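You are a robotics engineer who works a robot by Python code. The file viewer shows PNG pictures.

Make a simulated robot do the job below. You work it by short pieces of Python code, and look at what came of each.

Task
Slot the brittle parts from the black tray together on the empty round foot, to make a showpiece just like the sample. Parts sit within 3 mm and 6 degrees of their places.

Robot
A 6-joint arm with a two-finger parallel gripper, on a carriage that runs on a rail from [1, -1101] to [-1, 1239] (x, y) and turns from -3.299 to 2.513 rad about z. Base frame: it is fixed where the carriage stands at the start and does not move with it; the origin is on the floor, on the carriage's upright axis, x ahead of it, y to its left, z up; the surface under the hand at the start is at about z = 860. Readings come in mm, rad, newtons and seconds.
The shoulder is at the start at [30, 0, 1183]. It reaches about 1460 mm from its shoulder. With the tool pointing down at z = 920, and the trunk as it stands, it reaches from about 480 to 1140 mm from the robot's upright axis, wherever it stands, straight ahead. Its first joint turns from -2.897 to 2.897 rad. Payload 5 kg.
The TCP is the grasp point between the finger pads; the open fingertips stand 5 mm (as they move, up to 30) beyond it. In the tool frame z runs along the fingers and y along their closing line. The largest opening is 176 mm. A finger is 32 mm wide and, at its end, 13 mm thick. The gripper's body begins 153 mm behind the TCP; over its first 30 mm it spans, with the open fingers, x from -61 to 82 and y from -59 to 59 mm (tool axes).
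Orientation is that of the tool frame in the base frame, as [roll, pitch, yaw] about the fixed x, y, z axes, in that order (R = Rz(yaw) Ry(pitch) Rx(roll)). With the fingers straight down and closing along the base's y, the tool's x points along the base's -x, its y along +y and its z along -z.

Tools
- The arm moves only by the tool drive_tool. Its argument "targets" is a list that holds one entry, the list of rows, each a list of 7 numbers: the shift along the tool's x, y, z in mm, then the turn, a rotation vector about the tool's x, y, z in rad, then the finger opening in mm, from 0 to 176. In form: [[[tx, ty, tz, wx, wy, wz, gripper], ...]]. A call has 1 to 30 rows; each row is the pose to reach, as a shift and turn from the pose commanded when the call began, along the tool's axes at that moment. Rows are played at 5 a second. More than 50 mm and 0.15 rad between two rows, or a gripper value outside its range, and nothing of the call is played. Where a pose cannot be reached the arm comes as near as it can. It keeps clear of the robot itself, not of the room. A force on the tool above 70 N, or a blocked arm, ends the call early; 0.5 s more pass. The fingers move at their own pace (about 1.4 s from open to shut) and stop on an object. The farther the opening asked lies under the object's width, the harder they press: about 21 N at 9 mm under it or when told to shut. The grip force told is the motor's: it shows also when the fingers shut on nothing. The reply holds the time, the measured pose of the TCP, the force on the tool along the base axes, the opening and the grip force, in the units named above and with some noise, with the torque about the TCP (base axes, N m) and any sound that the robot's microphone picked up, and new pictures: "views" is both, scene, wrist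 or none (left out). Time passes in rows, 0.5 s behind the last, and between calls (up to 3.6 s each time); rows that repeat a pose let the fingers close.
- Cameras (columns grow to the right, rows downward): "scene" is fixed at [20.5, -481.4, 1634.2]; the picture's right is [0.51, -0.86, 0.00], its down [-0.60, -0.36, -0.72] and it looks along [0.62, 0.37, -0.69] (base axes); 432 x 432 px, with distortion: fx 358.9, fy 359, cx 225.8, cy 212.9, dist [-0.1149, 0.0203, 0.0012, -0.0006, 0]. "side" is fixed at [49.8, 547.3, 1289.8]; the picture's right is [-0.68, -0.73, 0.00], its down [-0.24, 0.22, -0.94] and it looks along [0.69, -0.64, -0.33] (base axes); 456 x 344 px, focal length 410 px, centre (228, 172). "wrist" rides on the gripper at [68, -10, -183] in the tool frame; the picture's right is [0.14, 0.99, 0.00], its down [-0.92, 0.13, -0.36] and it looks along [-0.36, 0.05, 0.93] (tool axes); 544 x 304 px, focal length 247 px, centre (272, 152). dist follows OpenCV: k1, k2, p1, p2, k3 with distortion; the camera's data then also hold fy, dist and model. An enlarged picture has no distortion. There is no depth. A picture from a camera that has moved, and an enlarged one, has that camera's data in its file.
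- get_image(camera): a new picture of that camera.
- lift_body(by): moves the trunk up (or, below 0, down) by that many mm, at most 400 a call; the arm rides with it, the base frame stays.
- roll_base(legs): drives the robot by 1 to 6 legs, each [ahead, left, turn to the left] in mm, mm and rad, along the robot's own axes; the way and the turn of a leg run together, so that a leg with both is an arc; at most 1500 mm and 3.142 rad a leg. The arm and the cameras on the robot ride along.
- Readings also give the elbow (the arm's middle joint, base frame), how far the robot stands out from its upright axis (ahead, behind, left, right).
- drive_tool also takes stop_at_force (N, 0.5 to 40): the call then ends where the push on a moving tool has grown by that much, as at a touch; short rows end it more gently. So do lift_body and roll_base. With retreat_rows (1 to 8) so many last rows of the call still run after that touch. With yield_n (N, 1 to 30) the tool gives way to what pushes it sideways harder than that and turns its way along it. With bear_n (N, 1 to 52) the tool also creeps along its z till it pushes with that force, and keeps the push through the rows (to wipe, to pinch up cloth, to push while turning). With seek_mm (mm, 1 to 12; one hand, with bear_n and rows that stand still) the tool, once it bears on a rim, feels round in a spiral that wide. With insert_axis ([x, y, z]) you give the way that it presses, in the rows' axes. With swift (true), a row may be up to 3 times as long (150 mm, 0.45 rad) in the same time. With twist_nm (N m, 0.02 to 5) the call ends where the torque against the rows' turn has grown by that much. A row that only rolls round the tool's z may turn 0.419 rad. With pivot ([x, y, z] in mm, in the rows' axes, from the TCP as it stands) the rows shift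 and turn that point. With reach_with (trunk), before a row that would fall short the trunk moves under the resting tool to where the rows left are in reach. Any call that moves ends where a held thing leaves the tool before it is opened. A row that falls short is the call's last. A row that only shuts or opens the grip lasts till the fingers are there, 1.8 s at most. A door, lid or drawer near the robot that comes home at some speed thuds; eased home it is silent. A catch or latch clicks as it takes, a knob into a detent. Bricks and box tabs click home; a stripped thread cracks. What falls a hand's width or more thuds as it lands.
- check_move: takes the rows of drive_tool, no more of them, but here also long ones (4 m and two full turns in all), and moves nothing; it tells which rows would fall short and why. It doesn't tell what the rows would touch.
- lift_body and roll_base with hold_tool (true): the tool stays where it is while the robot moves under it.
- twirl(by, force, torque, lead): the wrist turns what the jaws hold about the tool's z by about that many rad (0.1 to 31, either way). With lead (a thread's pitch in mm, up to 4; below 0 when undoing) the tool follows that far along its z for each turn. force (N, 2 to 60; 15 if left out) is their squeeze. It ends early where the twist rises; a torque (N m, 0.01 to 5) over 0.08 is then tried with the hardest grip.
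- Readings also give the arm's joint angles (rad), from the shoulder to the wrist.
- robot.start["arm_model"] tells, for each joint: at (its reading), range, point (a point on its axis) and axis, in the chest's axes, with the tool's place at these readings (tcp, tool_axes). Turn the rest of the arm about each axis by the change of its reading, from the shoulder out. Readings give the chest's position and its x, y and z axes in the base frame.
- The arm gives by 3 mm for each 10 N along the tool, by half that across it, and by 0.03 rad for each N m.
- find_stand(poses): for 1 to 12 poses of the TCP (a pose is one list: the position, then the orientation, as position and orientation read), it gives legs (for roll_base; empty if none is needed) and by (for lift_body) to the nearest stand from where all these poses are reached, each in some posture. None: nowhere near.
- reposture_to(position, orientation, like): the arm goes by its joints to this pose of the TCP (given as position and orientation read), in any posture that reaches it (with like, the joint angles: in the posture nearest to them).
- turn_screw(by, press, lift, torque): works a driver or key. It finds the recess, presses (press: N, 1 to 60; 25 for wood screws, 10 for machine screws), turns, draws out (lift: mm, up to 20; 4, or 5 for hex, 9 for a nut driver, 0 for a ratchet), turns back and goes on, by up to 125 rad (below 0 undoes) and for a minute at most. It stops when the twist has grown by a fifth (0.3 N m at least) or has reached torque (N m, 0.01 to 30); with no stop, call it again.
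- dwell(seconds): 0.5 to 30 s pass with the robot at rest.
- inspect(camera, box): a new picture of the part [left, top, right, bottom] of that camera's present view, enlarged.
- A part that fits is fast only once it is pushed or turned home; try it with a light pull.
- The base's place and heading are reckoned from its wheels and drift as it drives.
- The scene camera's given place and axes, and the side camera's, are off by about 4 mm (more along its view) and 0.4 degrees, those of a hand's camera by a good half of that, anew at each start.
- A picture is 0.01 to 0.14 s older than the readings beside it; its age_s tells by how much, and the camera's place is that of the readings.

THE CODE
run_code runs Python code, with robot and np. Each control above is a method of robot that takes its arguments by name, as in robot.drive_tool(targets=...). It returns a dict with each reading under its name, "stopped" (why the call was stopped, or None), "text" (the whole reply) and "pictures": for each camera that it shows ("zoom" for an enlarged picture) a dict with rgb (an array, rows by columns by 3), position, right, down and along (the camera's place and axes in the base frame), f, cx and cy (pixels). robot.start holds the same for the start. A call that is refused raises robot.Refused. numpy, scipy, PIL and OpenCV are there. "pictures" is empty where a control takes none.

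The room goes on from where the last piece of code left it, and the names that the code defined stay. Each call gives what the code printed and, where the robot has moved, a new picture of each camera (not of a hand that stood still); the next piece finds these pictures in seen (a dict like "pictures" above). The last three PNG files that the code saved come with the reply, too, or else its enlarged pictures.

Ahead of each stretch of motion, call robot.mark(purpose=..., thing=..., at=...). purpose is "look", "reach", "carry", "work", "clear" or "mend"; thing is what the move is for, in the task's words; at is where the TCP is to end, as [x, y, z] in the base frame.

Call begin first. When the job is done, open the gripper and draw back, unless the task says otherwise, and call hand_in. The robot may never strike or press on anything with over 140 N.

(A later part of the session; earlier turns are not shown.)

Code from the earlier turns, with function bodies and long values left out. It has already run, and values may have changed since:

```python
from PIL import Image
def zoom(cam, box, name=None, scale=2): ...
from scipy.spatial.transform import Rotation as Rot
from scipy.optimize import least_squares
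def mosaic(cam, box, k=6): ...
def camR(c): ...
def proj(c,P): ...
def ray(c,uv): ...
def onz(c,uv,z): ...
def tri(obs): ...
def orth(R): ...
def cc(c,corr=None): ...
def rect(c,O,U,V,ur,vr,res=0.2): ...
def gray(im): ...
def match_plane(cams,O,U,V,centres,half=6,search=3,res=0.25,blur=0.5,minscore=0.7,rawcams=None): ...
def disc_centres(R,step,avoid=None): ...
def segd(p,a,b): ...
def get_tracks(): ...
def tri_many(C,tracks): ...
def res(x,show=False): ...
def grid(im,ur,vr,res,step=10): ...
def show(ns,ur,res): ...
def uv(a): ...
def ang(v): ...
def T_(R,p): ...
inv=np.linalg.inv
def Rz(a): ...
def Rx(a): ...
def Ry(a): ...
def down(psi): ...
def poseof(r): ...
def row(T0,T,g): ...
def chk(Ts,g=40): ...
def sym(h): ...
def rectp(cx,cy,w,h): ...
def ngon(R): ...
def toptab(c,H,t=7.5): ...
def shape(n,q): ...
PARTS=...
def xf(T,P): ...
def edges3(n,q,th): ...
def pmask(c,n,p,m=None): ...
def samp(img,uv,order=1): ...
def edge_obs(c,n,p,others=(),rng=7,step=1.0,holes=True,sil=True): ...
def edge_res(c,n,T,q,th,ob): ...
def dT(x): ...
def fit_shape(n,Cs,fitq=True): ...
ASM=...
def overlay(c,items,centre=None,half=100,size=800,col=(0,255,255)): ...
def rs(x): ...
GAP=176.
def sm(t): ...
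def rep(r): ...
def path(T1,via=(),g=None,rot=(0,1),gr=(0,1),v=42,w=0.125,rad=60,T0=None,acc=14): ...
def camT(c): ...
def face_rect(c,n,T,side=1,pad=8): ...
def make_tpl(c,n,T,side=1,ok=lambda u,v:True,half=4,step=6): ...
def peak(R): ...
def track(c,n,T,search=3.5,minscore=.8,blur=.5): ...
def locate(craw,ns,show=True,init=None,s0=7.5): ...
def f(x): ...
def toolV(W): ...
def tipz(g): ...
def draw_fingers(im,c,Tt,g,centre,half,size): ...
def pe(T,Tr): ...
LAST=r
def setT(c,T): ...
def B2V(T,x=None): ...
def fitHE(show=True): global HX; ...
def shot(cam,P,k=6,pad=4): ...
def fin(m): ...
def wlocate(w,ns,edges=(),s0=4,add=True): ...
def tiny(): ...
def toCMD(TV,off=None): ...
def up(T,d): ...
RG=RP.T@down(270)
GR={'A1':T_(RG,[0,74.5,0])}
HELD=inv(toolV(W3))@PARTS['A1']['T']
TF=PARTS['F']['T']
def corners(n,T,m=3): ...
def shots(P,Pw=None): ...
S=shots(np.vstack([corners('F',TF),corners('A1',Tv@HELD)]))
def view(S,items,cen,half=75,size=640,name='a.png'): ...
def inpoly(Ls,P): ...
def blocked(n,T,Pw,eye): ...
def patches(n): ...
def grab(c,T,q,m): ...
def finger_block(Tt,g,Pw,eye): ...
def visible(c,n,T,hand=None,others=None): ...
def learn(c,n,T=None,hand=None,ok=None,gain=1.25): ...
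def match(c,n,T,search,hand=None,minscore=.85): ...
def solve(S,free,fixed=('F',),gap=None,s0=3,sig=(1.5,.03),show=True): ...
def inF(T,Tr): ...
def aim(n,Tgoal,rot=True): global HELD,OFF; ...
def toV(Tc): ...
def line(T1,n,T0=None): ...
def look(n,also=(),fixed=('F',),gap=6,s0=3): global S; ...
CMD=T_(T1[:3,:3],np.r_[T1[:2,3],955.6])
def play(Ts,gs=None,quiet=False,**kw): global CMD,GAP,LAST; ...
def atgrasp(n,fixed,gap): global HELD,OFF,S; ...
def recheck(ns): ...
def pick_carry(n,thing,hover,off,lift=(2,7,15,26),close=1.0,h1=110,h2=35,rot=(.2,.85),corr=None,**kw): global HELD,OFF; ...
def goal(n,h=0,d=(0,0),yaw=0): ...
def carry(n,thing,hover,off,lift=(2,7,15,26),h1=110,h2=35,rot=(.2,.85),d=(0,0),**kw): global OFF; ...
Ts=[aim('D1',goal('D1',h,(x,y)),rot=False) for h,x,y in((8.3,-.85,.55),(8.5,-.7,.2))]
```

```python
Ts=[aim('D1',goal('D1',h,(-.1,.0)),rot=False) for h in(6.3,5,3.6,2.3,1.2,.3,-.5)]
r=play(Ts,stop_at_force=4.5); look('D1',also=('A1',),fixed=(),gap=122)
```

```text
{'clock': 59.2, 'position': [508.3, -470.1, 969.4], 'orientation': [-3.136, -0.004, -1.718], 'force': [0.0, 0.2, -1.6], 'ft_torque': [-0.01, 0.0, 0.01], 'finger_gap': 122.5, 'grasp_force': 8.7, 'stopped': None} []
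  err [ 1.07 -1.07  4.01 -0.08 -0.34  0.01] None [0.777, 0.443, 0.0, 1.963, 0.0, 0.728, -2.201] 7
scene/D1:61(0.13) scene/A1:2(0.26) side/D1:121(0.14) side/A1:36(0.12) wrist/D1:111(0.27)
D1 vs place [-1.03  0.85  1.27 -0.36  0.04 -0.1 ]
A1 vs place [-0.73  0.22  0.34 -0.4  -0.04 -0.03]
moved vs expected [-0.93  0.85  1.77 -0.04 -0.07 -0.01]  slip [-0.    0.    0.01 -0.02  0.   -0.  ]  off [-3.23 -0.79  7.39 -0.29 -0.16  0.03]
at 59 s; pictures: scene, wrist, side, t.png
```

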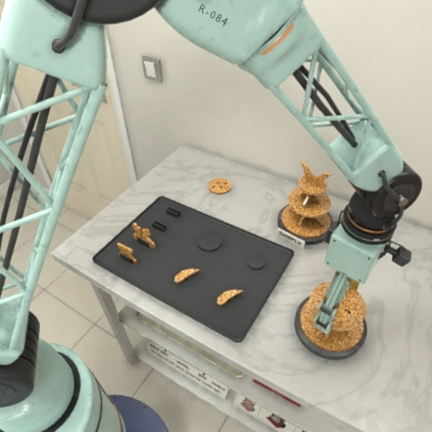

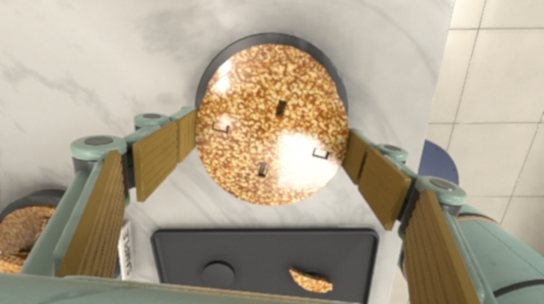

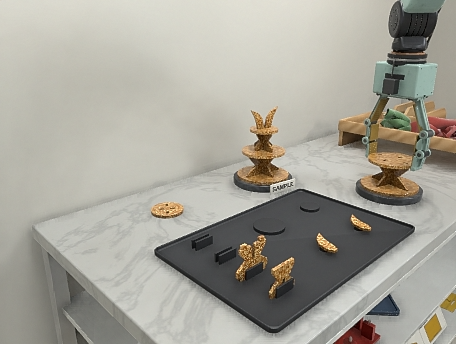

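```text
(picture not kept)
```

```python
Ts=[aim('D1',goal('D1',h,(-.55,.4)),rot=False) for h in(.5,-.3)]
r=play(Ts,stop_at_force=4); look('D1',also=('A1',),fixed=(),gap=122)
```

```text
{'clock': 60.5, 'position': [508.9, -471.2, 968.1], 'orientation': [-3.134, -0.005, -1.717], 'force': [1.0, -0.4, -0.8], 'ft_torque': [0.04, -0.04, -0.03], 'finger_gap': 122.5, 'grasp_force': 8.6, 'stopped': "stopped in row 2: the force on the tool changed by as much as was asked; the commanded pose now lies on the row's line, as far along as the tool got"} []
  err [ 1.33 -1.61  4.03 -0.15 -0.44  0.07] None [0.777, 0.445, 0.0, 1.962, 0.002, 0.728, -2.203] 2
scene/D1:62(0.14) scene/A1:3(0.24) side/D1:121(0.16) side/A1:40(0.12) wrist/D1:112(0.28)
D1 vs place [ 0.1   0.78  0.29 -0.06  0.03 -0.09]
A1 vs place [-0.67  0.11  0.32 -0.41 -0.04 -0.01]
moved vs expected [ 0.65  0.38  0.35  0.3  -0.01  0.  ]  slip [ 0.02 -0.01 -0.02  0.01 -0.26  0.  ]  off [-2.51 -0.59  7.71 -0.26 -0.21  0.03]
at 60 s; pictures: scene, wrist, side, t.png
```

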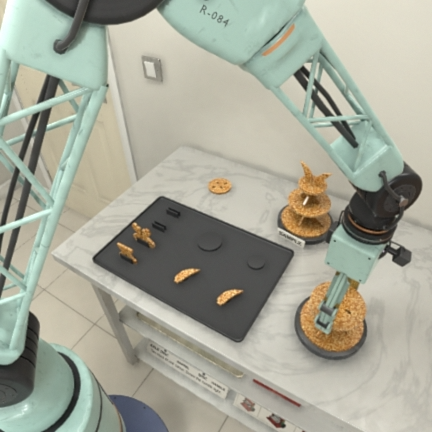

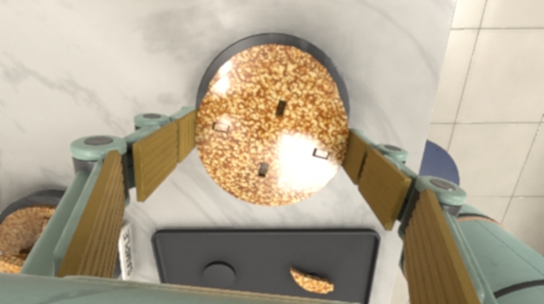

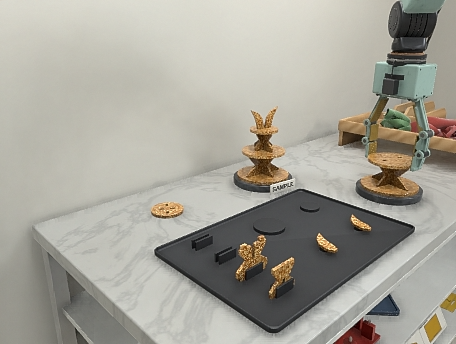

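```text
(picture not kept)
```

```python
GR['A2']=T_(RG,[0,53.5-21+27,0]); ASM['A2']=ASM['A2']@T_(Ry(180),[0,0,0]); print(ang((TF@ASM['A2']@GR['A2'])[:3,0]))
OFF=np.array([-3.2,-2.3,6.5,-.15,-.1,0]); Tg=toCMD(PARTS['A2']['T']@GR['A2'])
robot.mark(purpose='clear',thing='big disc',at=up(CMD,40)[:3,3].tolist())
r=play([CMD],138)
robot.mark(purpose='reach',thing='small plate with tabs',at=Tg[:3,3].tolist())
Ts,gs=path(Tg,via=[CMD[:3,3]+[0,0,65],Tg[:3,3]+[0,0,85]],rot=(.15,.78),g=22,gr=(.15,.55),rad=35,acc=8)
r=play(Ts,gs)
atgrasp('A2',('B2','H1'),22); S2=recheck(['A1','B1','D1'])
```

```text
-105.72849627597473
{'clock': 61.0, 'position': [508.8, -471.2, 968.1], 'orientation': [-3.134, -0.005, -1.717], 'force': [-0.3, 0.2, -0.1], 'ft_torque': [-0.04, 0.03, 0.0], 'finger_gap': 137.6, 'grasp_force': 0.1, 'stopped': None} []
  err [ 1.23 -1.61  4.03 -0.15 -0.44  0.07] [0.25, -0.15, -0.02] [0.777, 0.445, 0.0, 1.962, 0.002, 0.728, -2.203] 1
{'clock': 65.8, 'position': [489.0, 80.7, 933.3], 'orientation': [3.136, 0.001, -1.568], 'force': [-0.1, -0.5, -0.4], 'ft_torque': [-0.01, 0.01, 0.0], 'finger_gap': 21.7, 'grasp_force': 0.0, 'stopped': None} []
  err [ 0.06 -1.53  4.04 -0.09  0.22  0.04] None [-0.173, 0.271, 0.0, 2.407, 0.003, 0.466, -1.403] 22
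wrist/B2:17(0.47) wrist/A2:4(0.30)
tool vs wanted [-0.15 -0.14  0.91  0.01  0.13 -0.15] off [-3.35 -2.44  7.41 -0.14  0.03 -0.15]
scene/A1:6(0.20) scene/D1:145(0.11) side/A1:37(0.11) side/B1:27(0.16) side/D1:138(0.20)
A1 vs place [-0.61  0.01  0.28 -0.22 -0.05 -0.  ]
B1 vs place [-0.64  0.66  0.48 -0.05 -0.1  -0.13]
D1 vs place [ 0.09  0.51  0.26  0.    0.03 -0.05]
at 66 s; pictures: scene, wrist, side, t.png
```

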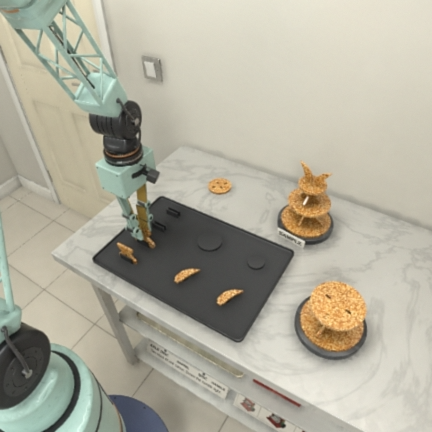

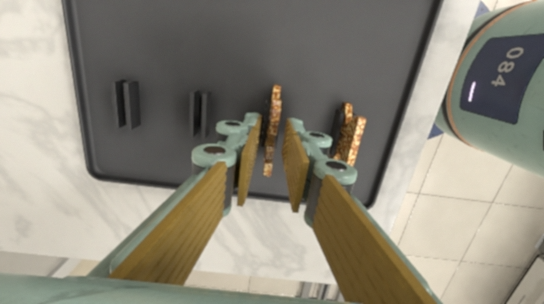

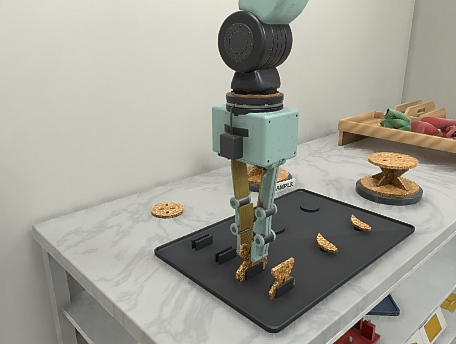

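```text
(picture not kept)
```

```python
r=play([CMD],1.0); assert r['grasp_force']>7
HELD[1,3]=0
r=carry('A2','small plate with tabs',13.5,[-2.8,-.9,6.3,-.15,0,.05],h1=135,d=(.1,.5))
look('A2',also=('D1',))
view(S,[(k,PARTS[k]['T']) for k in('A2','D1')],TF[:3,3]+[0,0,95],60)
```

```text
{'clock': 66.3, 'position': [489.1, 80.7, 933.2], 'orientation': [3.136, 0.001, -1.568], 'force': [0.0, 0.2, -0.7], 'ft_torque': [-0.02, 0.01, 0.04], 'finger_gap': 6.2, 'grasp_force': 19.7, 'stopped': None} []
  err [ 0.16 -1.53  3.94 -0.09  0.22  0.04] [-0.19, 0.44, 0.04] [-0.173, 0.271, 0.0, 2.409, 0.003, 0.466, -1.403] 1
{'clock': 68.6, 'position': [491.4, 52.8, 1064.0], 'orientation': [3.138, 0.003, -1.57], 'force': [0.2, 0.0, -0.3], 'ft_torque': [-0.11, 0.01, -0.01], 'finger_gap': 6.2, 'grasp_force': 20.2, 'stopped': None} ["out of reach, approached as far as the arm can: row 9 (row 9: the arm would meet the robot's body; short by 6.0 mm and 0.0 rad)"]
  err [-16.64 521.51  34.56   0.02   0.04  15.98] None [-0.112, 0.086, 0.0, 2.267, 0.005, 0.791, -1.463] 24
scene/D1:92(0.14) side/D1:110(0.18)
A2 vs place [ 0.1  0.5 13.5  0.   0.   0. ]
D1 vs place [ 0.15  0.45  0.24  0.01  0.01 -0.06]
moved vs expected [0. 0. 0. 0. 0. 0.]  slip [520.79 -19.2   31.46   0.08   0.05  15.74]  off [-20.47 519.8   38.86  -0.04   0.03  15.79]
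at 69 s; pictures: scene, wrist, side, t.png, a.png
```

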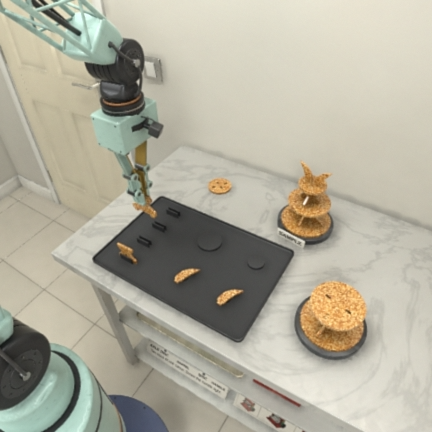

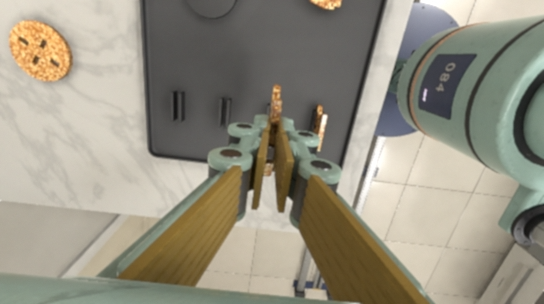

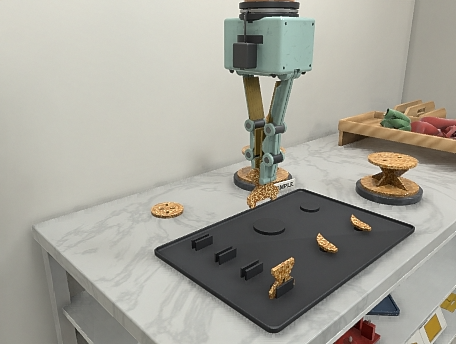

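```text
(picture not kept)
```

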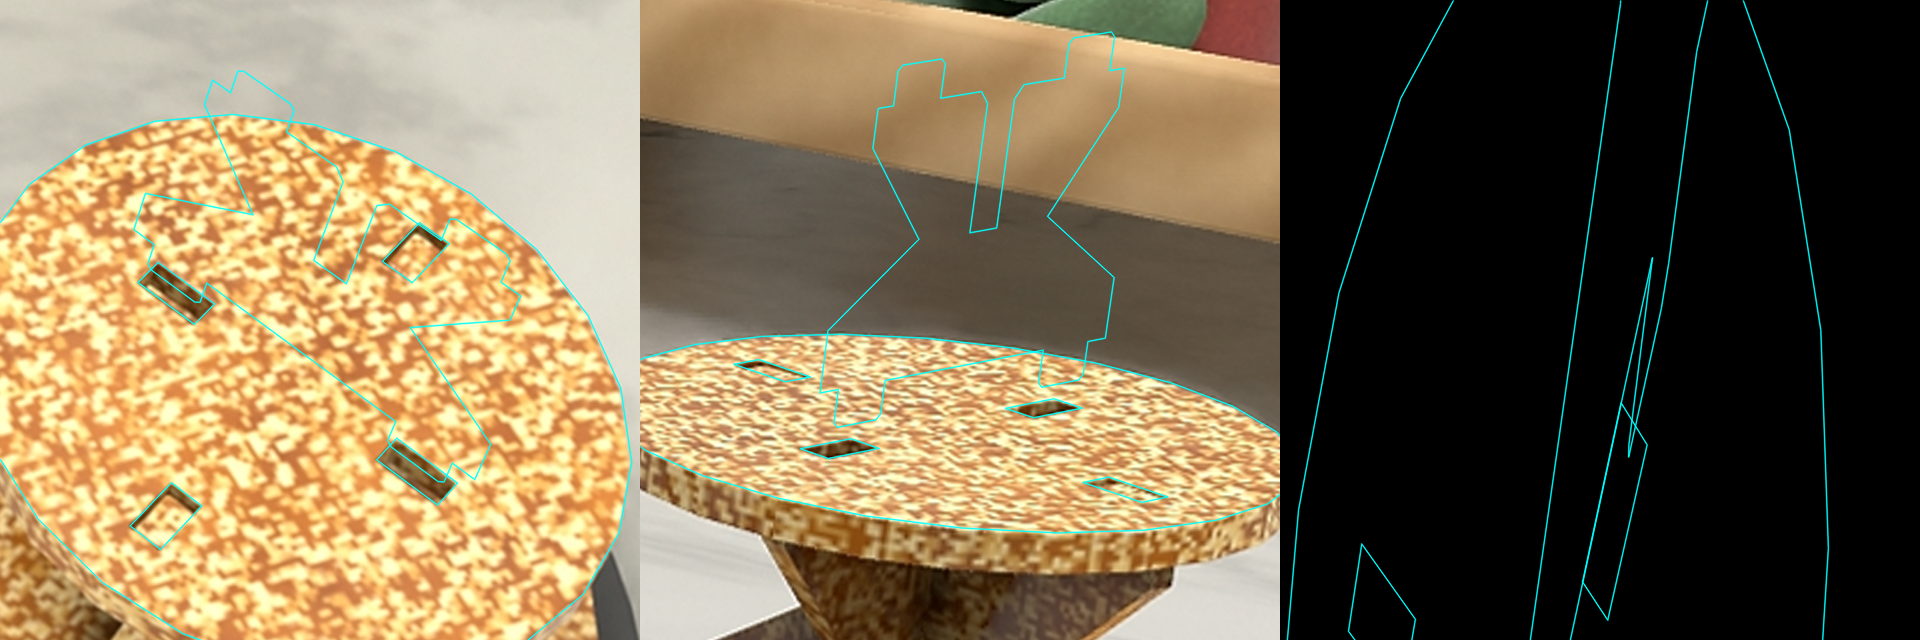

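```python
print(LAST['text'])
CMD=poseof(LAST)
AM=robot.start['arm_model']; JI=[0,1,3,4,5,6]
def FK(q,chest=(0.2,0.3,1053.2)):
    T=np.eye(4)
    for k,i in enumerate(JI):
        a=np.array(AM['axis'][i]);p=np.array(AM['point'][i]);R=Rot.from_rotvec(a/np.linalg.norm(a)*(q[k]-AM['at'][i])).as_matrix(); T=T@T_(R,p-R@p)
    T=T@T_(orth(np.array(AM['tool_axes']).T),AM['tcp']); T[:3,3]+=chest; return T
def IK(T,q0=None,chest=(0.2,0.3,1053.2)):
    q0=np.array(LAST['joint angles'])[JI] if q0 is None else q0
    return least_squares(lambda q:pe(FK(q,chest),T)*[1,1,1,5,5,5],q0).x
def check(Ts,g=None):
    return robot.check_move(targets=[[row(CMD,T,GAP if g is None else g) for T in Ts[:30]]])['text']
OFF=np.array([-4.3,1.0,3.6,-.05,.1,0]); Th=toCMD(goal('A2',14,(.1,.5))@inv(HELD))
Ts,gs=path(Th,via=[[545,-130,1062],Th[:3,3]+[0,0,28]],rad=45,acc=10)
t=check(Ts); print(t,[round(IK(T)[1],2) for T in Ts])
if t.startswith('every'):
    robot.mark(purpose='carry',thing='small plate with tabs',at=Th[:3,3].tolist())
    r=play(Ts); look('A2',also=('D1',))
    view(S,[(k,PARTS[k]['T']) for k in('A2','D1')],TF[:3,3]+[0,0,95],60)
```

```text
clock: 68.6
position: [491.4, 52.8, 1064.0]
orientation: [3.138, 0.003, -1.57]
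force: [0.2, 0.0, -0.3]
ft_torque: [-0.11, 0.01, -0.01]
finger_gap: 6.2
grasp_force: 20.2
joint angles: [-0.112, 0.086, 0.0, 2.267, 0.005, 0.791, -1.463]
elbow: [131.0, 11.0, 1693.7]
out of reach, approached as far as the arm can: row 9 (row 9: the arm would meet the robot's body; short by 6.0 mm and 0.0 rad)
joints allow a turn about the tool's z of: [4.363, -1.396]
trunk travel left (down, up): [-20.0, 330.0]
robot x, y, heading: [1.5, -3.0, 0.001]
stands out: [554.0, 247.0, 1470.0, 1331.0]
chest position: [0.2, 0.8, 1053.1]
chest axes: [[1.0, 0.0001, -0.0001], [-0.0001, 1.0, -0.0001], [0.0001, 0.0001, 1.0]]
every row is in reach [np.float64(0.09), np.float64(0.09), np.float64(0.1), np.float64(0.11), np.float64(0.13), np.float64(0.15), np.float64(0.17), np.float64(0.19), np.float64(0.2), np.float64(0.22), np.float64(0.24), np.float64(0.26), np.float64(0.29), np.float64(0.32), np.float64(0.34), np.float64(0.37), np.float64(0.38), np.float64(0.39)]
{'clock': 72.7, 'position': [510.7, -473.6, 1034.1], 'orientation': [-3.137, -0.001, -1.846], 'force': [-0.8, 0.8, -0.1], 'ft_torque': [-0.04, -0.05, 0.02], 'finger_gap': 6.2, 'grasp_force': 19.6, 'stopped': None} []
  err [ 1.16 -2.99  1.46 -0.23 -0.26  0.12] None [0.777, 0.386, 0.0, 1.892, 0.0, 0.86, -2.072] 18
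scene/A2:6(0.17) scene/D1:95(0.14) side/A2:14(0.08) side/D1:121(0.18) wrist/F:4(0.22) wrist/A2:2(0.37) wrist/D1:44(0.20)
A2 vs place [ 3.1  -1.41 14.57 -0.13 -0.61  0.02]
D1 vs place [ 0.14  0.45  0.25  0.01  0.01 -0.06]
moved vs expected [ 3.   -1.91  0.57 -0.13 -0.61  0.02]  slip [ 0.06 -0.34 -0.08  0.43  0.09  0.06]  off [-2.42 -1.4   4.1  -0.14 -0.07  0.08]
at 73 s; pictures: scene, wrist, side, t.png, a.png
```

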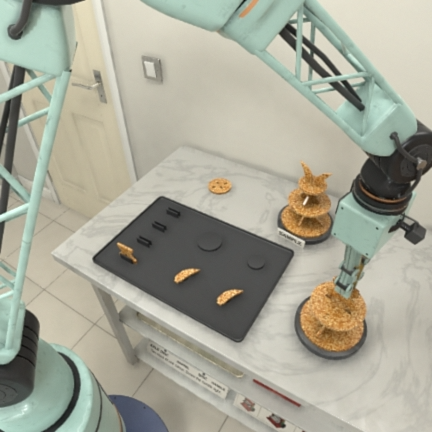

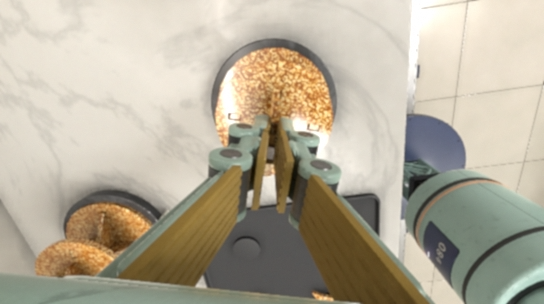

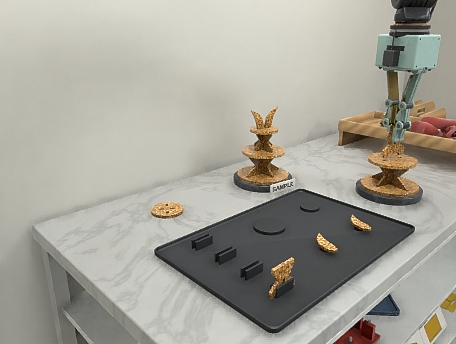

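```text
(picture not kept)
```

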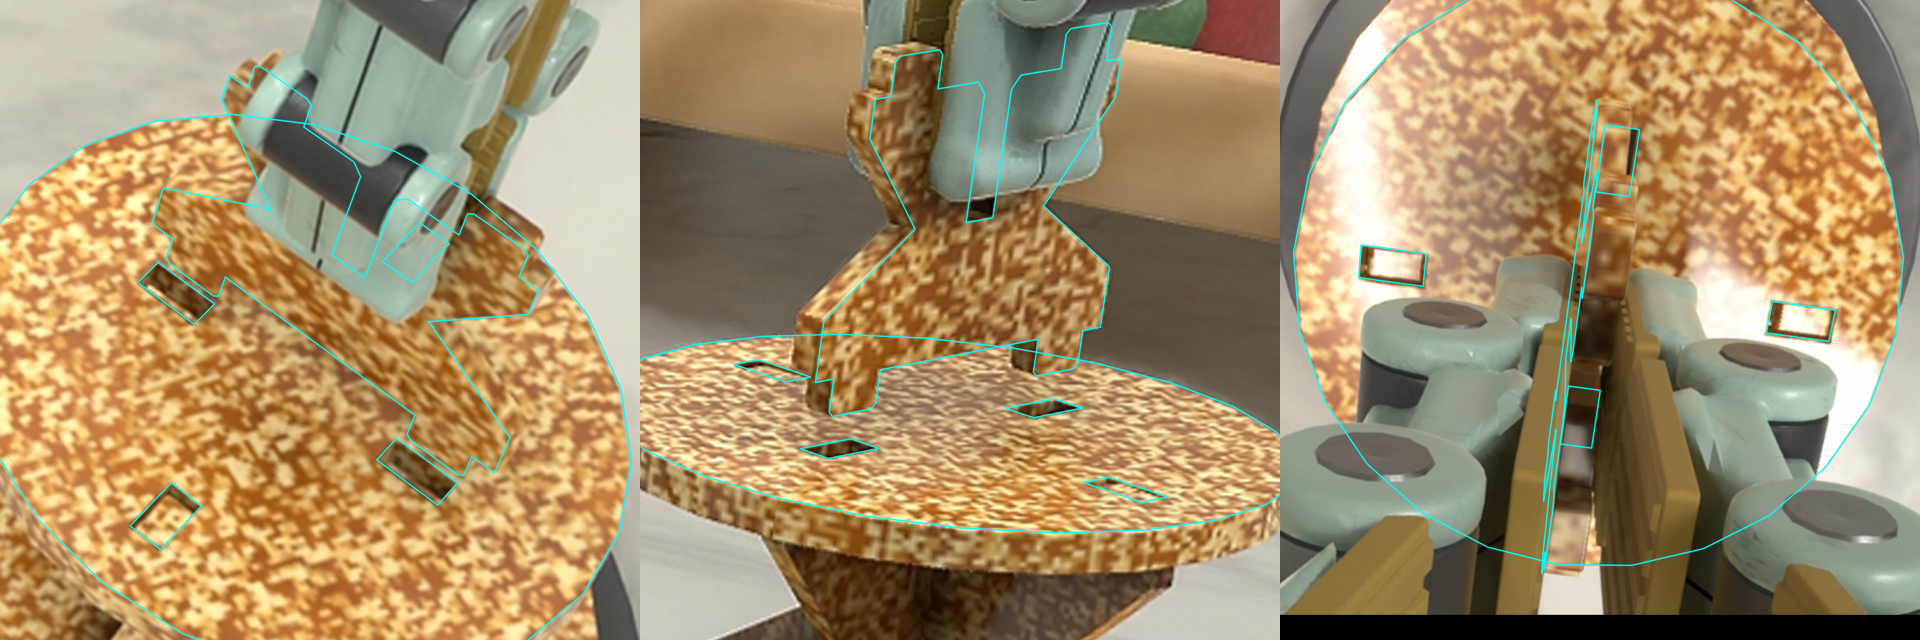

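```python
print(learn(S[1],'A2',hand=(toolV(S[2]),6),gain=9))
Ts=[aim('A2',goal('A2',h,d)) for h,d in((14.2,(1.7,-.5)),(13.4,(.35,.35)),(12.3,(.25,.4)),(11.2,(.25,.4)),(10.2,(.25,.4)),(9.3,(.25,.4)))]
r=play(Ts,stop_at_force=4); look('A2',also=('D1',))
```

```text
29
{'clock': 74.1, 'position': [508.9, -469.4, 1027.8], 'orientation': [3.129, 0.002, -1.847], 'force': [0.1, -0.9, -0.4], 'ft_torque': [0.04, 0.02, -0.03], 'finger_gap': 6.2, 'grasp_force': 19.6, 'stopped': None} []
  err [ 1.03 -0.99  0.43 -0.09  0.09  0.08] None [0.773, 0.393, 0.0, 1.895, -0.005, 0.866, -2.065] 6
scene/A2:23(0.17) scene/D1:92(0.14) side/A2:42(0.06) side/D1:96(0.19) wrist/F:3(0.34) wrist/A2:2(0.32) wrist/D1:45(0.25)
A2 vs place [-1.14  1.06  8.79  0.06  0.37 -0.01]
D1 vs place [ 0.15  0.46  0.24  0.02  0.02 -0.06]
moved vs expected [-1.39  0.66 -0.51  0.06  0.37 -0.01]  slip [-0.02  0.08  0.14 -0.09 -0.    0.02]  off [-3.23 -0.58  3.72 -0.    0.19  0.09]
at 74 s; pictures: scene, wrist, side, t.png
```

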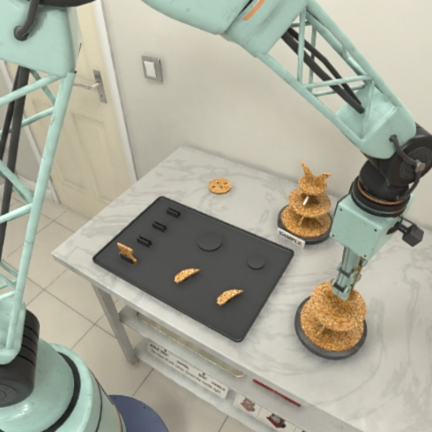

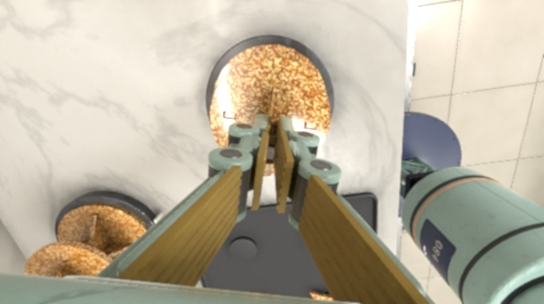

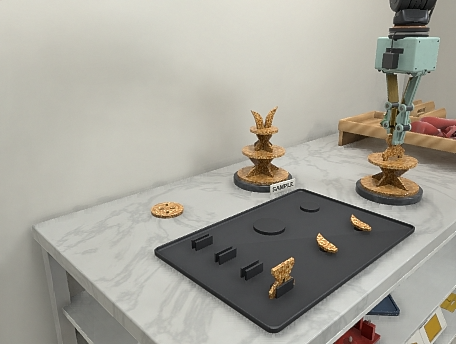

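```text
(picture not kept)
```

```python
def nudge(n,d,k=1,**kw):
    aim(n,PARTS[n]['T']); T=CMD.copy(); T[:3,3]+=PARTS['F']['T'][:3,:3]@np.array(d,float); return play(line(T,k),**kw)
r=nudge('A2',(.75,-.35,-.2)); look('A2',also=('D1',))
```

```text
{'clock': 74.5, 'position': [510.3, -469.3, 1027.4], 'orientation': [3.128, 0.002, -1.845], 'force': [0.6, -0.7, -0.5], 'ft_torque': [0.03, 0.02, -0.01], 'finger_gap': 6.2, 'grasp_force': 20.3, 'stopped': None} []
  err [ 1.8  -0.35  0.23 -0.07  0.15  0.2 ] None [0.773, 0.394, 0.0, 1.892, -0.005, 0.867, -2.065] 1
scene/A2:23(0.20) scene/D1:93(0.15) side/A2:42(0.08) side/D1:96(0.23) wrist/F:4(0.26) wrist/A2:2(0.45) wrist/D1:45(0.26)
A2 vs place [-0.34  0.39  8.34  0.08  0.41  0.  ]
D1 vs place [ 0.13  0.44  0.22  0.02  0.01 -0.05]
moved vs expected [ 0.05 -0.33 -0.24  0.02  0.04  0.01]  slip [-0.03  0.03 -0.03 -0.05 -0.01  0.01]  off [-3.26 -0.94  3.44  0.    0.17  0.11]
at 75 s; pictures: scene, wrist, side, t.png
```

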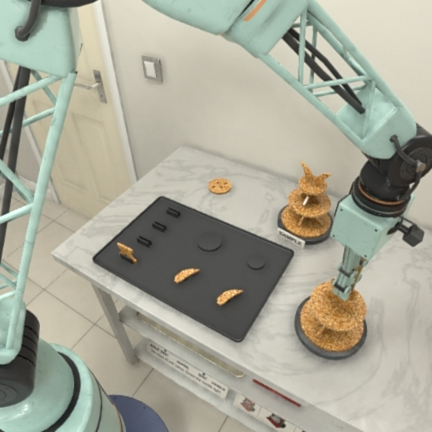

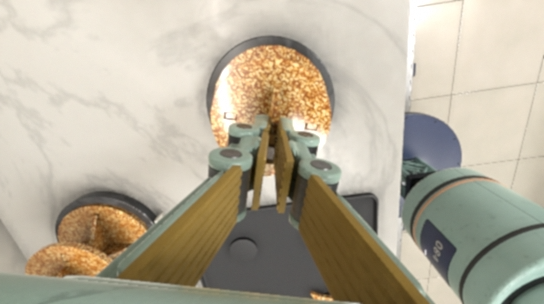

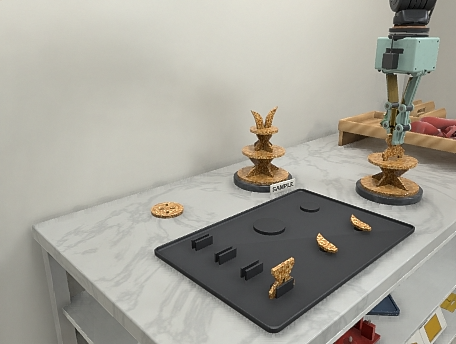

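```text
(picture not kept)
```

```python
r=nudge('A2',(.55,-.1,-.35)); look('A2',also=('D1',))
```

```text
{'clock': 75.0, 'position': [510.2, -469.2, 1027.0], 'orientation': [3.128, 0.002, -1.848], 'force': [0.0, 0.0, 2.5], 'ft_torque': [0.05, 0.03, 0.0], 'finger_gap': 6.2, 'grasp_force': 19.5, 'stopped': None} []
  err [ 1.2  -0.01  0.18 -0.07  0.15  0.02] None [0.773, 0.394, 0.0, 1.894, -0.005, 0.866, -2.065] 1
scene/A2:23(0.18) scene/D1:93(0.15) side/A2:43(0.09) side/D1:95(0.22) wrist/F:4(0.23) wrist/A2:2(0.30) wrist/D1:44(0.25)
A2 vs place [-0.4   0.33  7.87  0.06  0.44 -0.04]
D1 vs place [ 0.13  0.43  0.22  0.05  0.02 -0.05]
moved vs expected [-0.62  0.04 -0.13 -0.03  0.04 -0.04]  slip [ 0.03  0.01  0.02 -0.05  0.02  0.04]  off [-3.85 -0.7   3.33 -0.01  0.16  0.11]
at 75 s; pictures: scene, wrist, side, t.png
```

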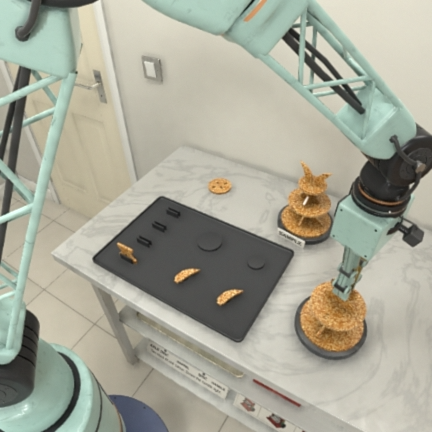

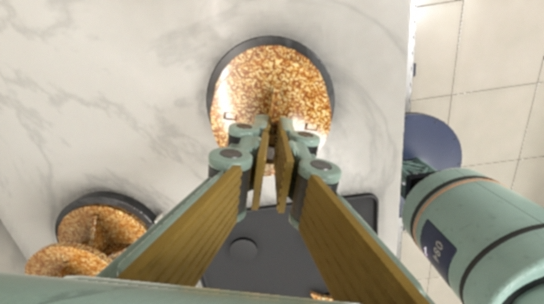

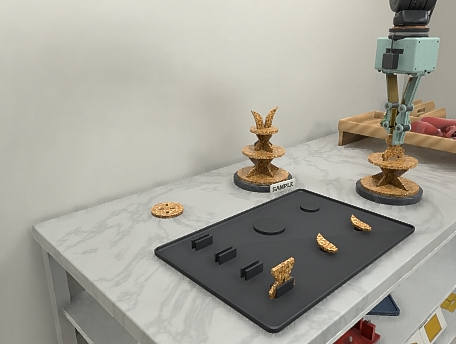

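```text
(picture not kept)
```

```python
r=nudge('A2',(.35,.1,.3)); look('A2',also=('D1',))
```

```text
{'clock': 75.3, 'position': [509.8, -471.6, 1026.1], 'orientation': [3.128, 0.002, -1.847], 'force': [0.9, 0.0, -0.2], 'ft_torque': [0.08, 0.01, 0.03], 'finger_gap': 6.2, 'grasp_force': 20.4, 'stopped': None} []
  err [ 0.44 -2.41 -1.02 -0.07  0.15  0.08] None [0.773, 0.396, 0.0, 1.89, -0.005, 0.867, -2.065] 1
scene/A2:23(0.18) scene/D1:93(0.16) side/A2:42(0.10) side/D1:94(0.22) wrist/F:4(0.23) wrist/A2:2(0.37) wrist/D1:44(0.30)
A2 vs place [ 0.4  -0.34  7.81  0.06  0.47 -0.02]
D1 vs place [ 0.13  0.44  0.22  0.03  0.02 -0.05]
moved vs expected [ 0.46 -0.77 -0.36 -0.    0.03  0.02]  slip [-0.01  0.01  0.    0.02  0.   -0.01]  off [-3.57 -1.59  2.97  0.    0.2   0.12]
at 75 s; pictures: scene, wrist, side, t.png
```

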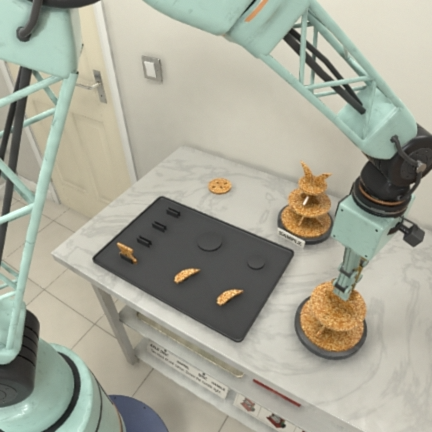

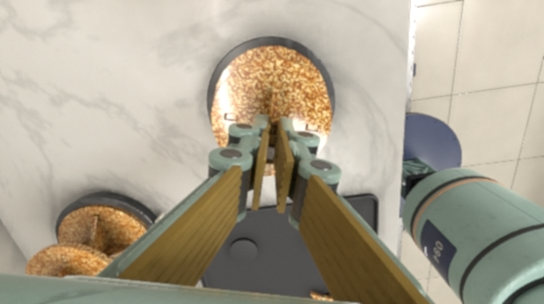

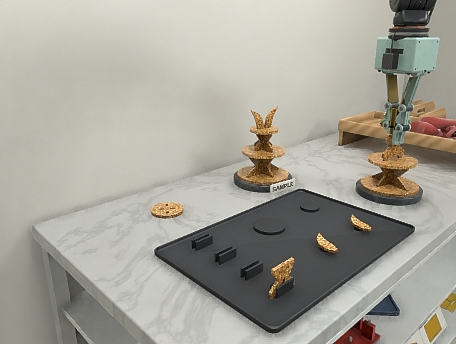

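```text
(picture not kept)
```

```python
Ts=[aim('A2',goal('A2',h,(.4,y)),rot=False) for h,y in((7,-.3),(6,-.2),(4.8,-.1),(3.4,0),(2.2,0),(1.1,0),(.1,0),(-.7,0),(-1.4,0))]
r=play(Ts,stop_at_force=4); look('A2',also=('D1',))
```

```text
{'clock': 77.3, 'position': [510.7, -471.1, 1019.8], 'orientation': [3.129, 0.0, -1.847], 'force': [0.6, 0.6, 2.4], 'ft_torque': [-0.02, -0.01, -0.03], 'finger_gap': 6.2, 'grasp_force': 19.3, 'stopped': None} []
  err [ 1.25 -2.24  1.89 -0.2   0.12  0.08] None [0.773, 0.403, 0.0, 1.899, -0.005, 0.852, -2.063] 9
scene/A2:21(0.15) scene/D1:91(0.14) side/A2:38(0.06) side/D1:86(0.19) wrist/F:4(0.21) wrist/A2:2(0.19) wrist/D1:44(0.26)
A2 vs place [ 0.75  0.33  0.43  0.02  0.47 -0.  ]
D1 vs place [ 0.43  0.45  0.23  0.03  0.03 -0.07]
moved vs expected [ 0.35  0.33  1.83 -0.03  0.    0.01]  slip [ 0.04  0.03  0.01 -0.04  0.01 -0.03]  off [-3.13 -1.31  4.81 -0.03  0.17  0.11]
at 77 s; pictures: scene, wrist, side, t.png
```

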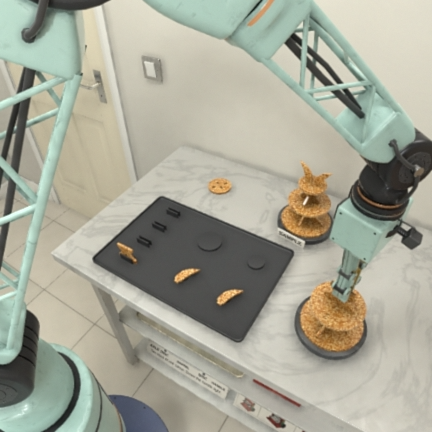

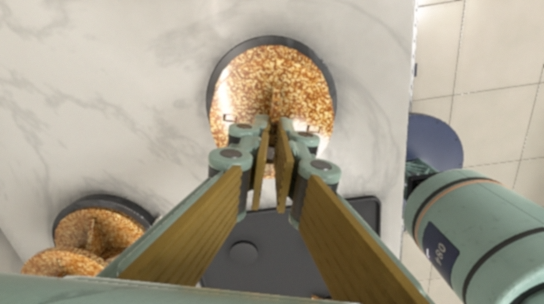

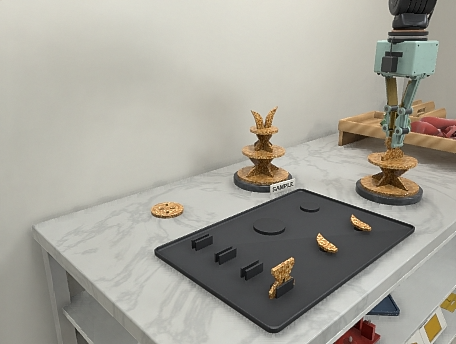

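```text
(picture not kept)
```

```python
for tilt in(0,8,15):
    G=T_(RG@Ry(tilt),[-22.5,53.5-19+27,0]); T=PARTS['B2']['T']@G; T[:3,3]+=[3.3,2.3,-4.5]
    print(tilt,T[:3,2],T[:3,3])
    for dz in(0,30,45): print('  ',dz,np.round(IK(up(T,dz),np.array([-.2,.2,2.4,0,.5,-1.4])),3).tolist(),check([T_(down(270),[530,0,1040]),up(T,dz)]))
```

```text
0 [ 0.  0. -1.] [419.25 104.51 925.82]
   0 [-0.262, 0.217, 2.538, -0.0, 0.386, -1.311] every row is in reach
   30 [-0.262, 0.161, 2.508, -0.0, 0.473, -1.311] every row is in reach
   45 [-0.262, 0.134, 2.491, -0.0, 0.516, -1.311] every row is in reach
8 [ 0.   -0.14 -0.99] [419.25 104.51 925.82]
   0 [-0.369, 0.238, 2.514, -0.299, 0.457, -0.931] every row is in reach
   30 [-0.369, 0.183, 2.485, -0.256, 0.539, -0.979] every row is in reach
   45 [-0.369, 0.157, 2.469, -0.24, 0.579, -0.998] every row is in reach
15 [ 0.   -0.26 -0.97] [419.25 104.51 925.82]
   0 [-0.455, 0.269, 2.491, -0.464, 0.547, -0.699] every row is in reach
   30 [-0.455, 0.215, 2.463, -0.412, 0.621, -0.763] every row is in reach
   45 [-0.455, 0.189, 2.448, -0.39, 0.658, -0.789] every row is in reach
at 77 s; pictures: scene, wrist, side
```

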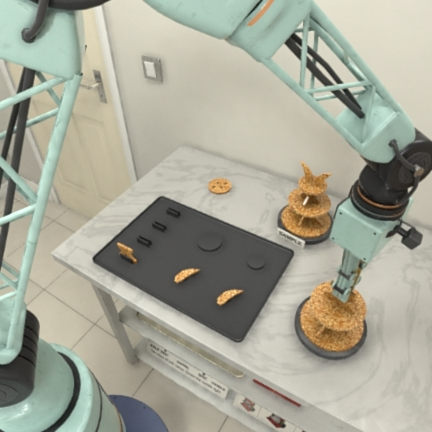

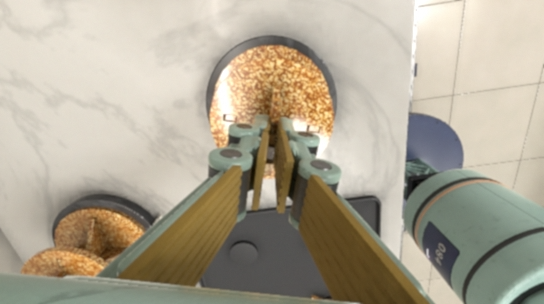

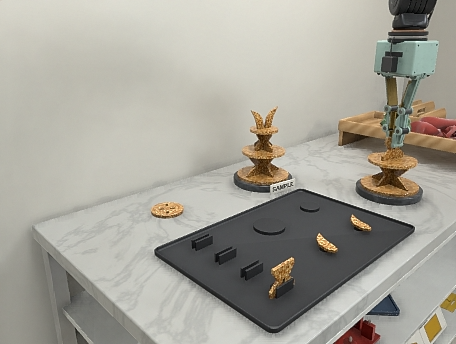

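```python
GR['B2']=T_(RG,[-22,53.5-21+27,0]); ASM['B2']=ASM['B2']@T_(Ry(180),[0,0,0]); print(ang((TF@ASM['B2']@GR['B2'])[:3,0]))
OFF=np.array([-3.3,-2.4,4.8,-.1,.05,-.05]); Tg=toCMD(PARTS['B2']['T']@GR['B2'])
Ts,gs=path(Tg,via=[CMD[:3,3]+[0,0,62],[500,-40,1010],Tg[:3,3]+[0,0,52]],rot=(.15,.78),rad=24,acc=8)
t=check(Ts,22); print(len(Ts),t,min(IK(T)[1] for T in Ts)); print(np.array([T[:3,3] for T in Ts[:5]+Ts[-7:]]))
if t.startswith('every'):
    robot.mark(purpose='clear',thing='small plate with tabs',at=up(CMD,45)[:3,3].tolist())
    r=play([CMD],22)
    robot.mark(purpose='reach',thing='small cross plate',at=Tg[:3,3].tolist())
    r=play(Ts)
    atgrasp('B2',('H1',),22); S2=recheck(['A2','D1'])
    cen=xf(PARTS['B2']['T'],[0,40,0])
    Image.fromarray(np.hstack([draw_fingers(overlay(c,[('B2',PARTS['B2']['T'])],cen,45,500),c,toolV(S[2]),22,cen,45,500) for c in S])).save('a.png')
```

```text
164.27150372402528
22 every row is in reach 0.12543858377722458
[[ 509.45 -468.86 1023.15]
 [ 509.45 -468.86 1035.95]
 [ 509.45 -468.85 1056.43]
 [ 509.12 -453.68 1076.47]
 [ 508.34 -418.22 1071.66]
 [ 466.41   19.95  995.66]
 [ 446.78   54.98  987.28]
 [ 429.63   85.58  979.89]
 [ 419.92  102.92  961.91]
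 [ 419.25  104.11  941.56]
 [ 419.25  104.11  928.76]
 [ 419.25  104.11  923.52]]
{'clock': 77.9, 'position': [510.8, -470.1, 1017.7], 'orientation': [3.129, 0.0, -1.847], 'force': [0.2, -0.7, 1.1], 'ft_torque': [-0.02, -0.01, 0.01], 'finger_gap': 22.3, 'grasp_force': 0.0, 'stopped': None} []
  err [ 1.35 -1.24 -0.21 -0.2   0.12  0.08] [0.02, 0.23, 1.05] [0.773, 0.403, 0.0, 1.901, -0.007, 0.85, -2.063] 1
{'clock': 82.8, 'position': [418.3, 102.5, 923.1], 'orientation': [-3.14, 0.002, -1.564], 'force': [0.3, -0.3, -0.4], 'ft_torque': [0.0, 0.06, -0.01], 'finger_gap': 22.3, 'grasp_force': 0.0, 'stopped': None} []
  err [-0.95 -1.61 -0.42  0.01 -0.04  0.22] None [-0.253, 0.222, 0.0, 2.543, 0.003, 0.375, -1.325] 22
wrist/B2:9(0.31)
tool vs wanted [-0.42 -1.4  -1.25  0.04 -0.64  0.05] off [-3.72 -3.8   3.55 -0.06 -0.59 -0.  ]
scene/A2:61(0.14) scene/D1:93(0.15) side/A2:60(0.06) side/D1:87(0.20)
A2 vs place [ 0.73  0.34  0.43  0.01  0.07 -0.01]
D1 vs place [ 0.43  0.45  0.23  0.03  0.03 -0.07]
at 83 s; pictures: scene, wrist, side, t.png, a.png
```

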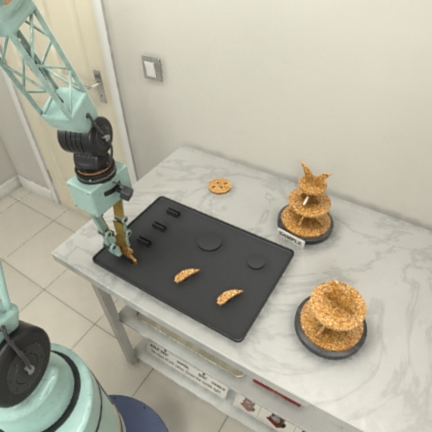

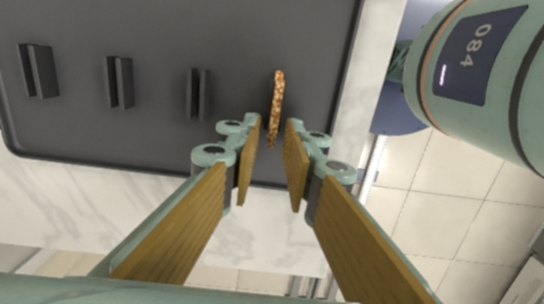

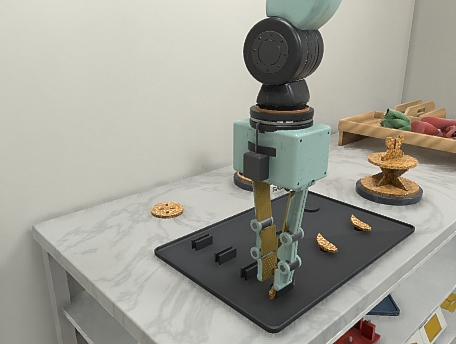

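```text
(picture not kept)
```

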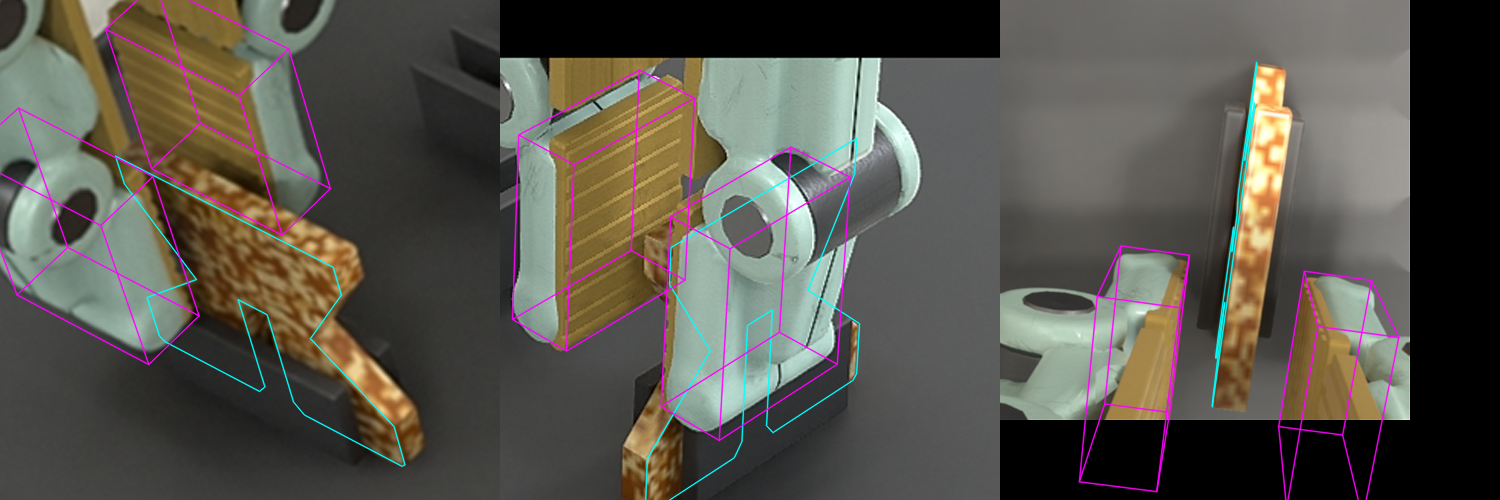

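```python
print([learn(c,'A2') for c in S2])
Tc=CMD.copy(); Tc[:3,3]+=[.5,1.5,0]; HELD=inv(toV(Tc))@PARTS['B2']['T']; HELD[:3,:3]=RG.T; HELD[1,3]=0
r=play([Tc,Tc],[16,1.0]); assert r['grasp_force']>7
OFF=np.array([-2.8,-1.2,4.0,-.05,.1,.05]); Th=toCMD(goal('B2',53.5+8,(.75,.35))@inv(HELD))
pre=[up(CMD,d) for d in(2,7,15,25)]
Ts,gs=path(Th,via=[CMD[:3,3]+[0,0,55],[550,-120,1050],Th[:3,3]+[10,110,35],Th[:3,3]+[0,0,28]],T0=pre[-1],rot=(.12,.8),rad=45,acc=10)
t=check(pre+Ts); print(len(pre+Ts),t,min(IK(T)[1] for T in Ts)); print(np.array([(toV(T)@HELD)[:3,3] for T in Ts[:5]+Ts[-8:]]))
if t.startswith('every'):
    robot.mark(purpose='carry',thing='small cross plate',at=Th[:3,3].tolist())
    r=play(pre+Ts); look('B2',also=('A2','D1'))
    view(S,[(k,PARTS[k]['T']) for k in('A2','B2')],TF[:3,3]+[0,0,130],60)
```

```text
[0, 0]
{'clock': 83.4, 'position': [421.0, 103.9, 922.4], 'orientation': [-3.14, 0.002, -1.564], 'force': [0.1, 0.5, 0.0], 'ft_torque': [0.03, 0.01, 0.02], 'finger_gap': 6.1, 'grasp_force': 19.5, 'stopped': None} []
  err [ 1.25 -1.71 -1.12  0.01 -0.04  0.22] None [-0.258, 0.222, 0.0, 2.539, 0.003, 0.377, -1.319] 2
30 every row is in reach 0.1192333350163762
[[ 416.99   82.32  900.53]
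 [ 418.04   80.49  915.71]
 [ 428.38   62.59  929.38]
 [ 444.9    33.98  939.59]
 [ 463.62   -0.06  950.38]
 [ 518.17 -290.54 1040.  ]
 [ 516.91 -328.11 1049.87]
 [ 514.61 -368.09 1055.46]
 [ 511.28 -408.7  1055.22]
 [ 508.16 -443.03 1052.3 ]
 [ 506.04 -466.38 1044.16]
 [ 505.73 -469.76 1029.58]
 [ 505.73 -469.76 1023.33]]
{'clock': 89.9, 'position': [531.6, -474.5, 1079.4], 'orientation': [3.138, 0.004, 2.868], 'force': [-0.2, -0.4, 0.6], 'ft_torque': [-0.04, -0.07, -0.03], 'finger_gap': 6.1, 'grasp_force': 19.8, 'stopped': None} []
  err [ 1.76  0.06  1.84  0.09 -0.18  0.1 ] None [0.761, 0.37, 0.0, 1.806, 0.005, 0.963, -0.492] 30
scene/B2:14(0.24) scene/A2:50(0.13) scene/D1:91(0.11) side/B2:15(0.11) side/A2:59(0.07) side/D1:87(0.18) wrist/B2:7(0.36) wrist/A2:1(1.35) wrist/D1:61(0.23)
B2 vs place [-1.62  2.75 61.17  0.97 -0.06 -0.05]
A2 vs place [ 0.69  0.39  0.47 -0.01  0.05 -0.03]
D1 vs place [ 0.4   0.52  0.26  0.03  0.05 -0.07]
moved vs expected [-2.37  2.4  -0.33  0.97 -0.06 -0.05]  slip [ 0.44  0.46 -0.04 -0.71 -0.02  0.11]  off [-4.23  0.97  3.64  0.19 -0.01  0.11]
at 90 s; pictures: scene, wrist, side, t.png, a.png
```

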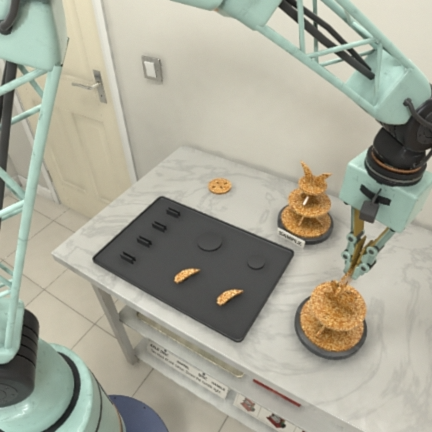

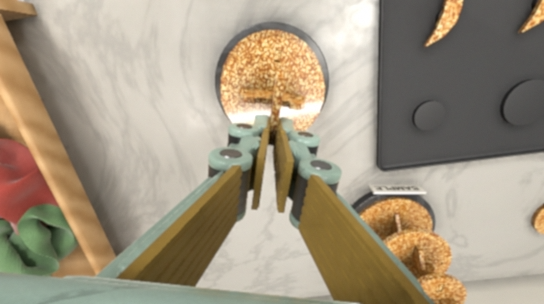

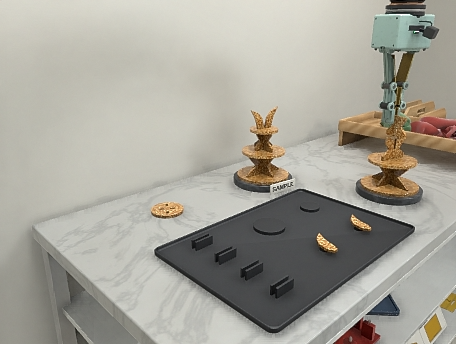

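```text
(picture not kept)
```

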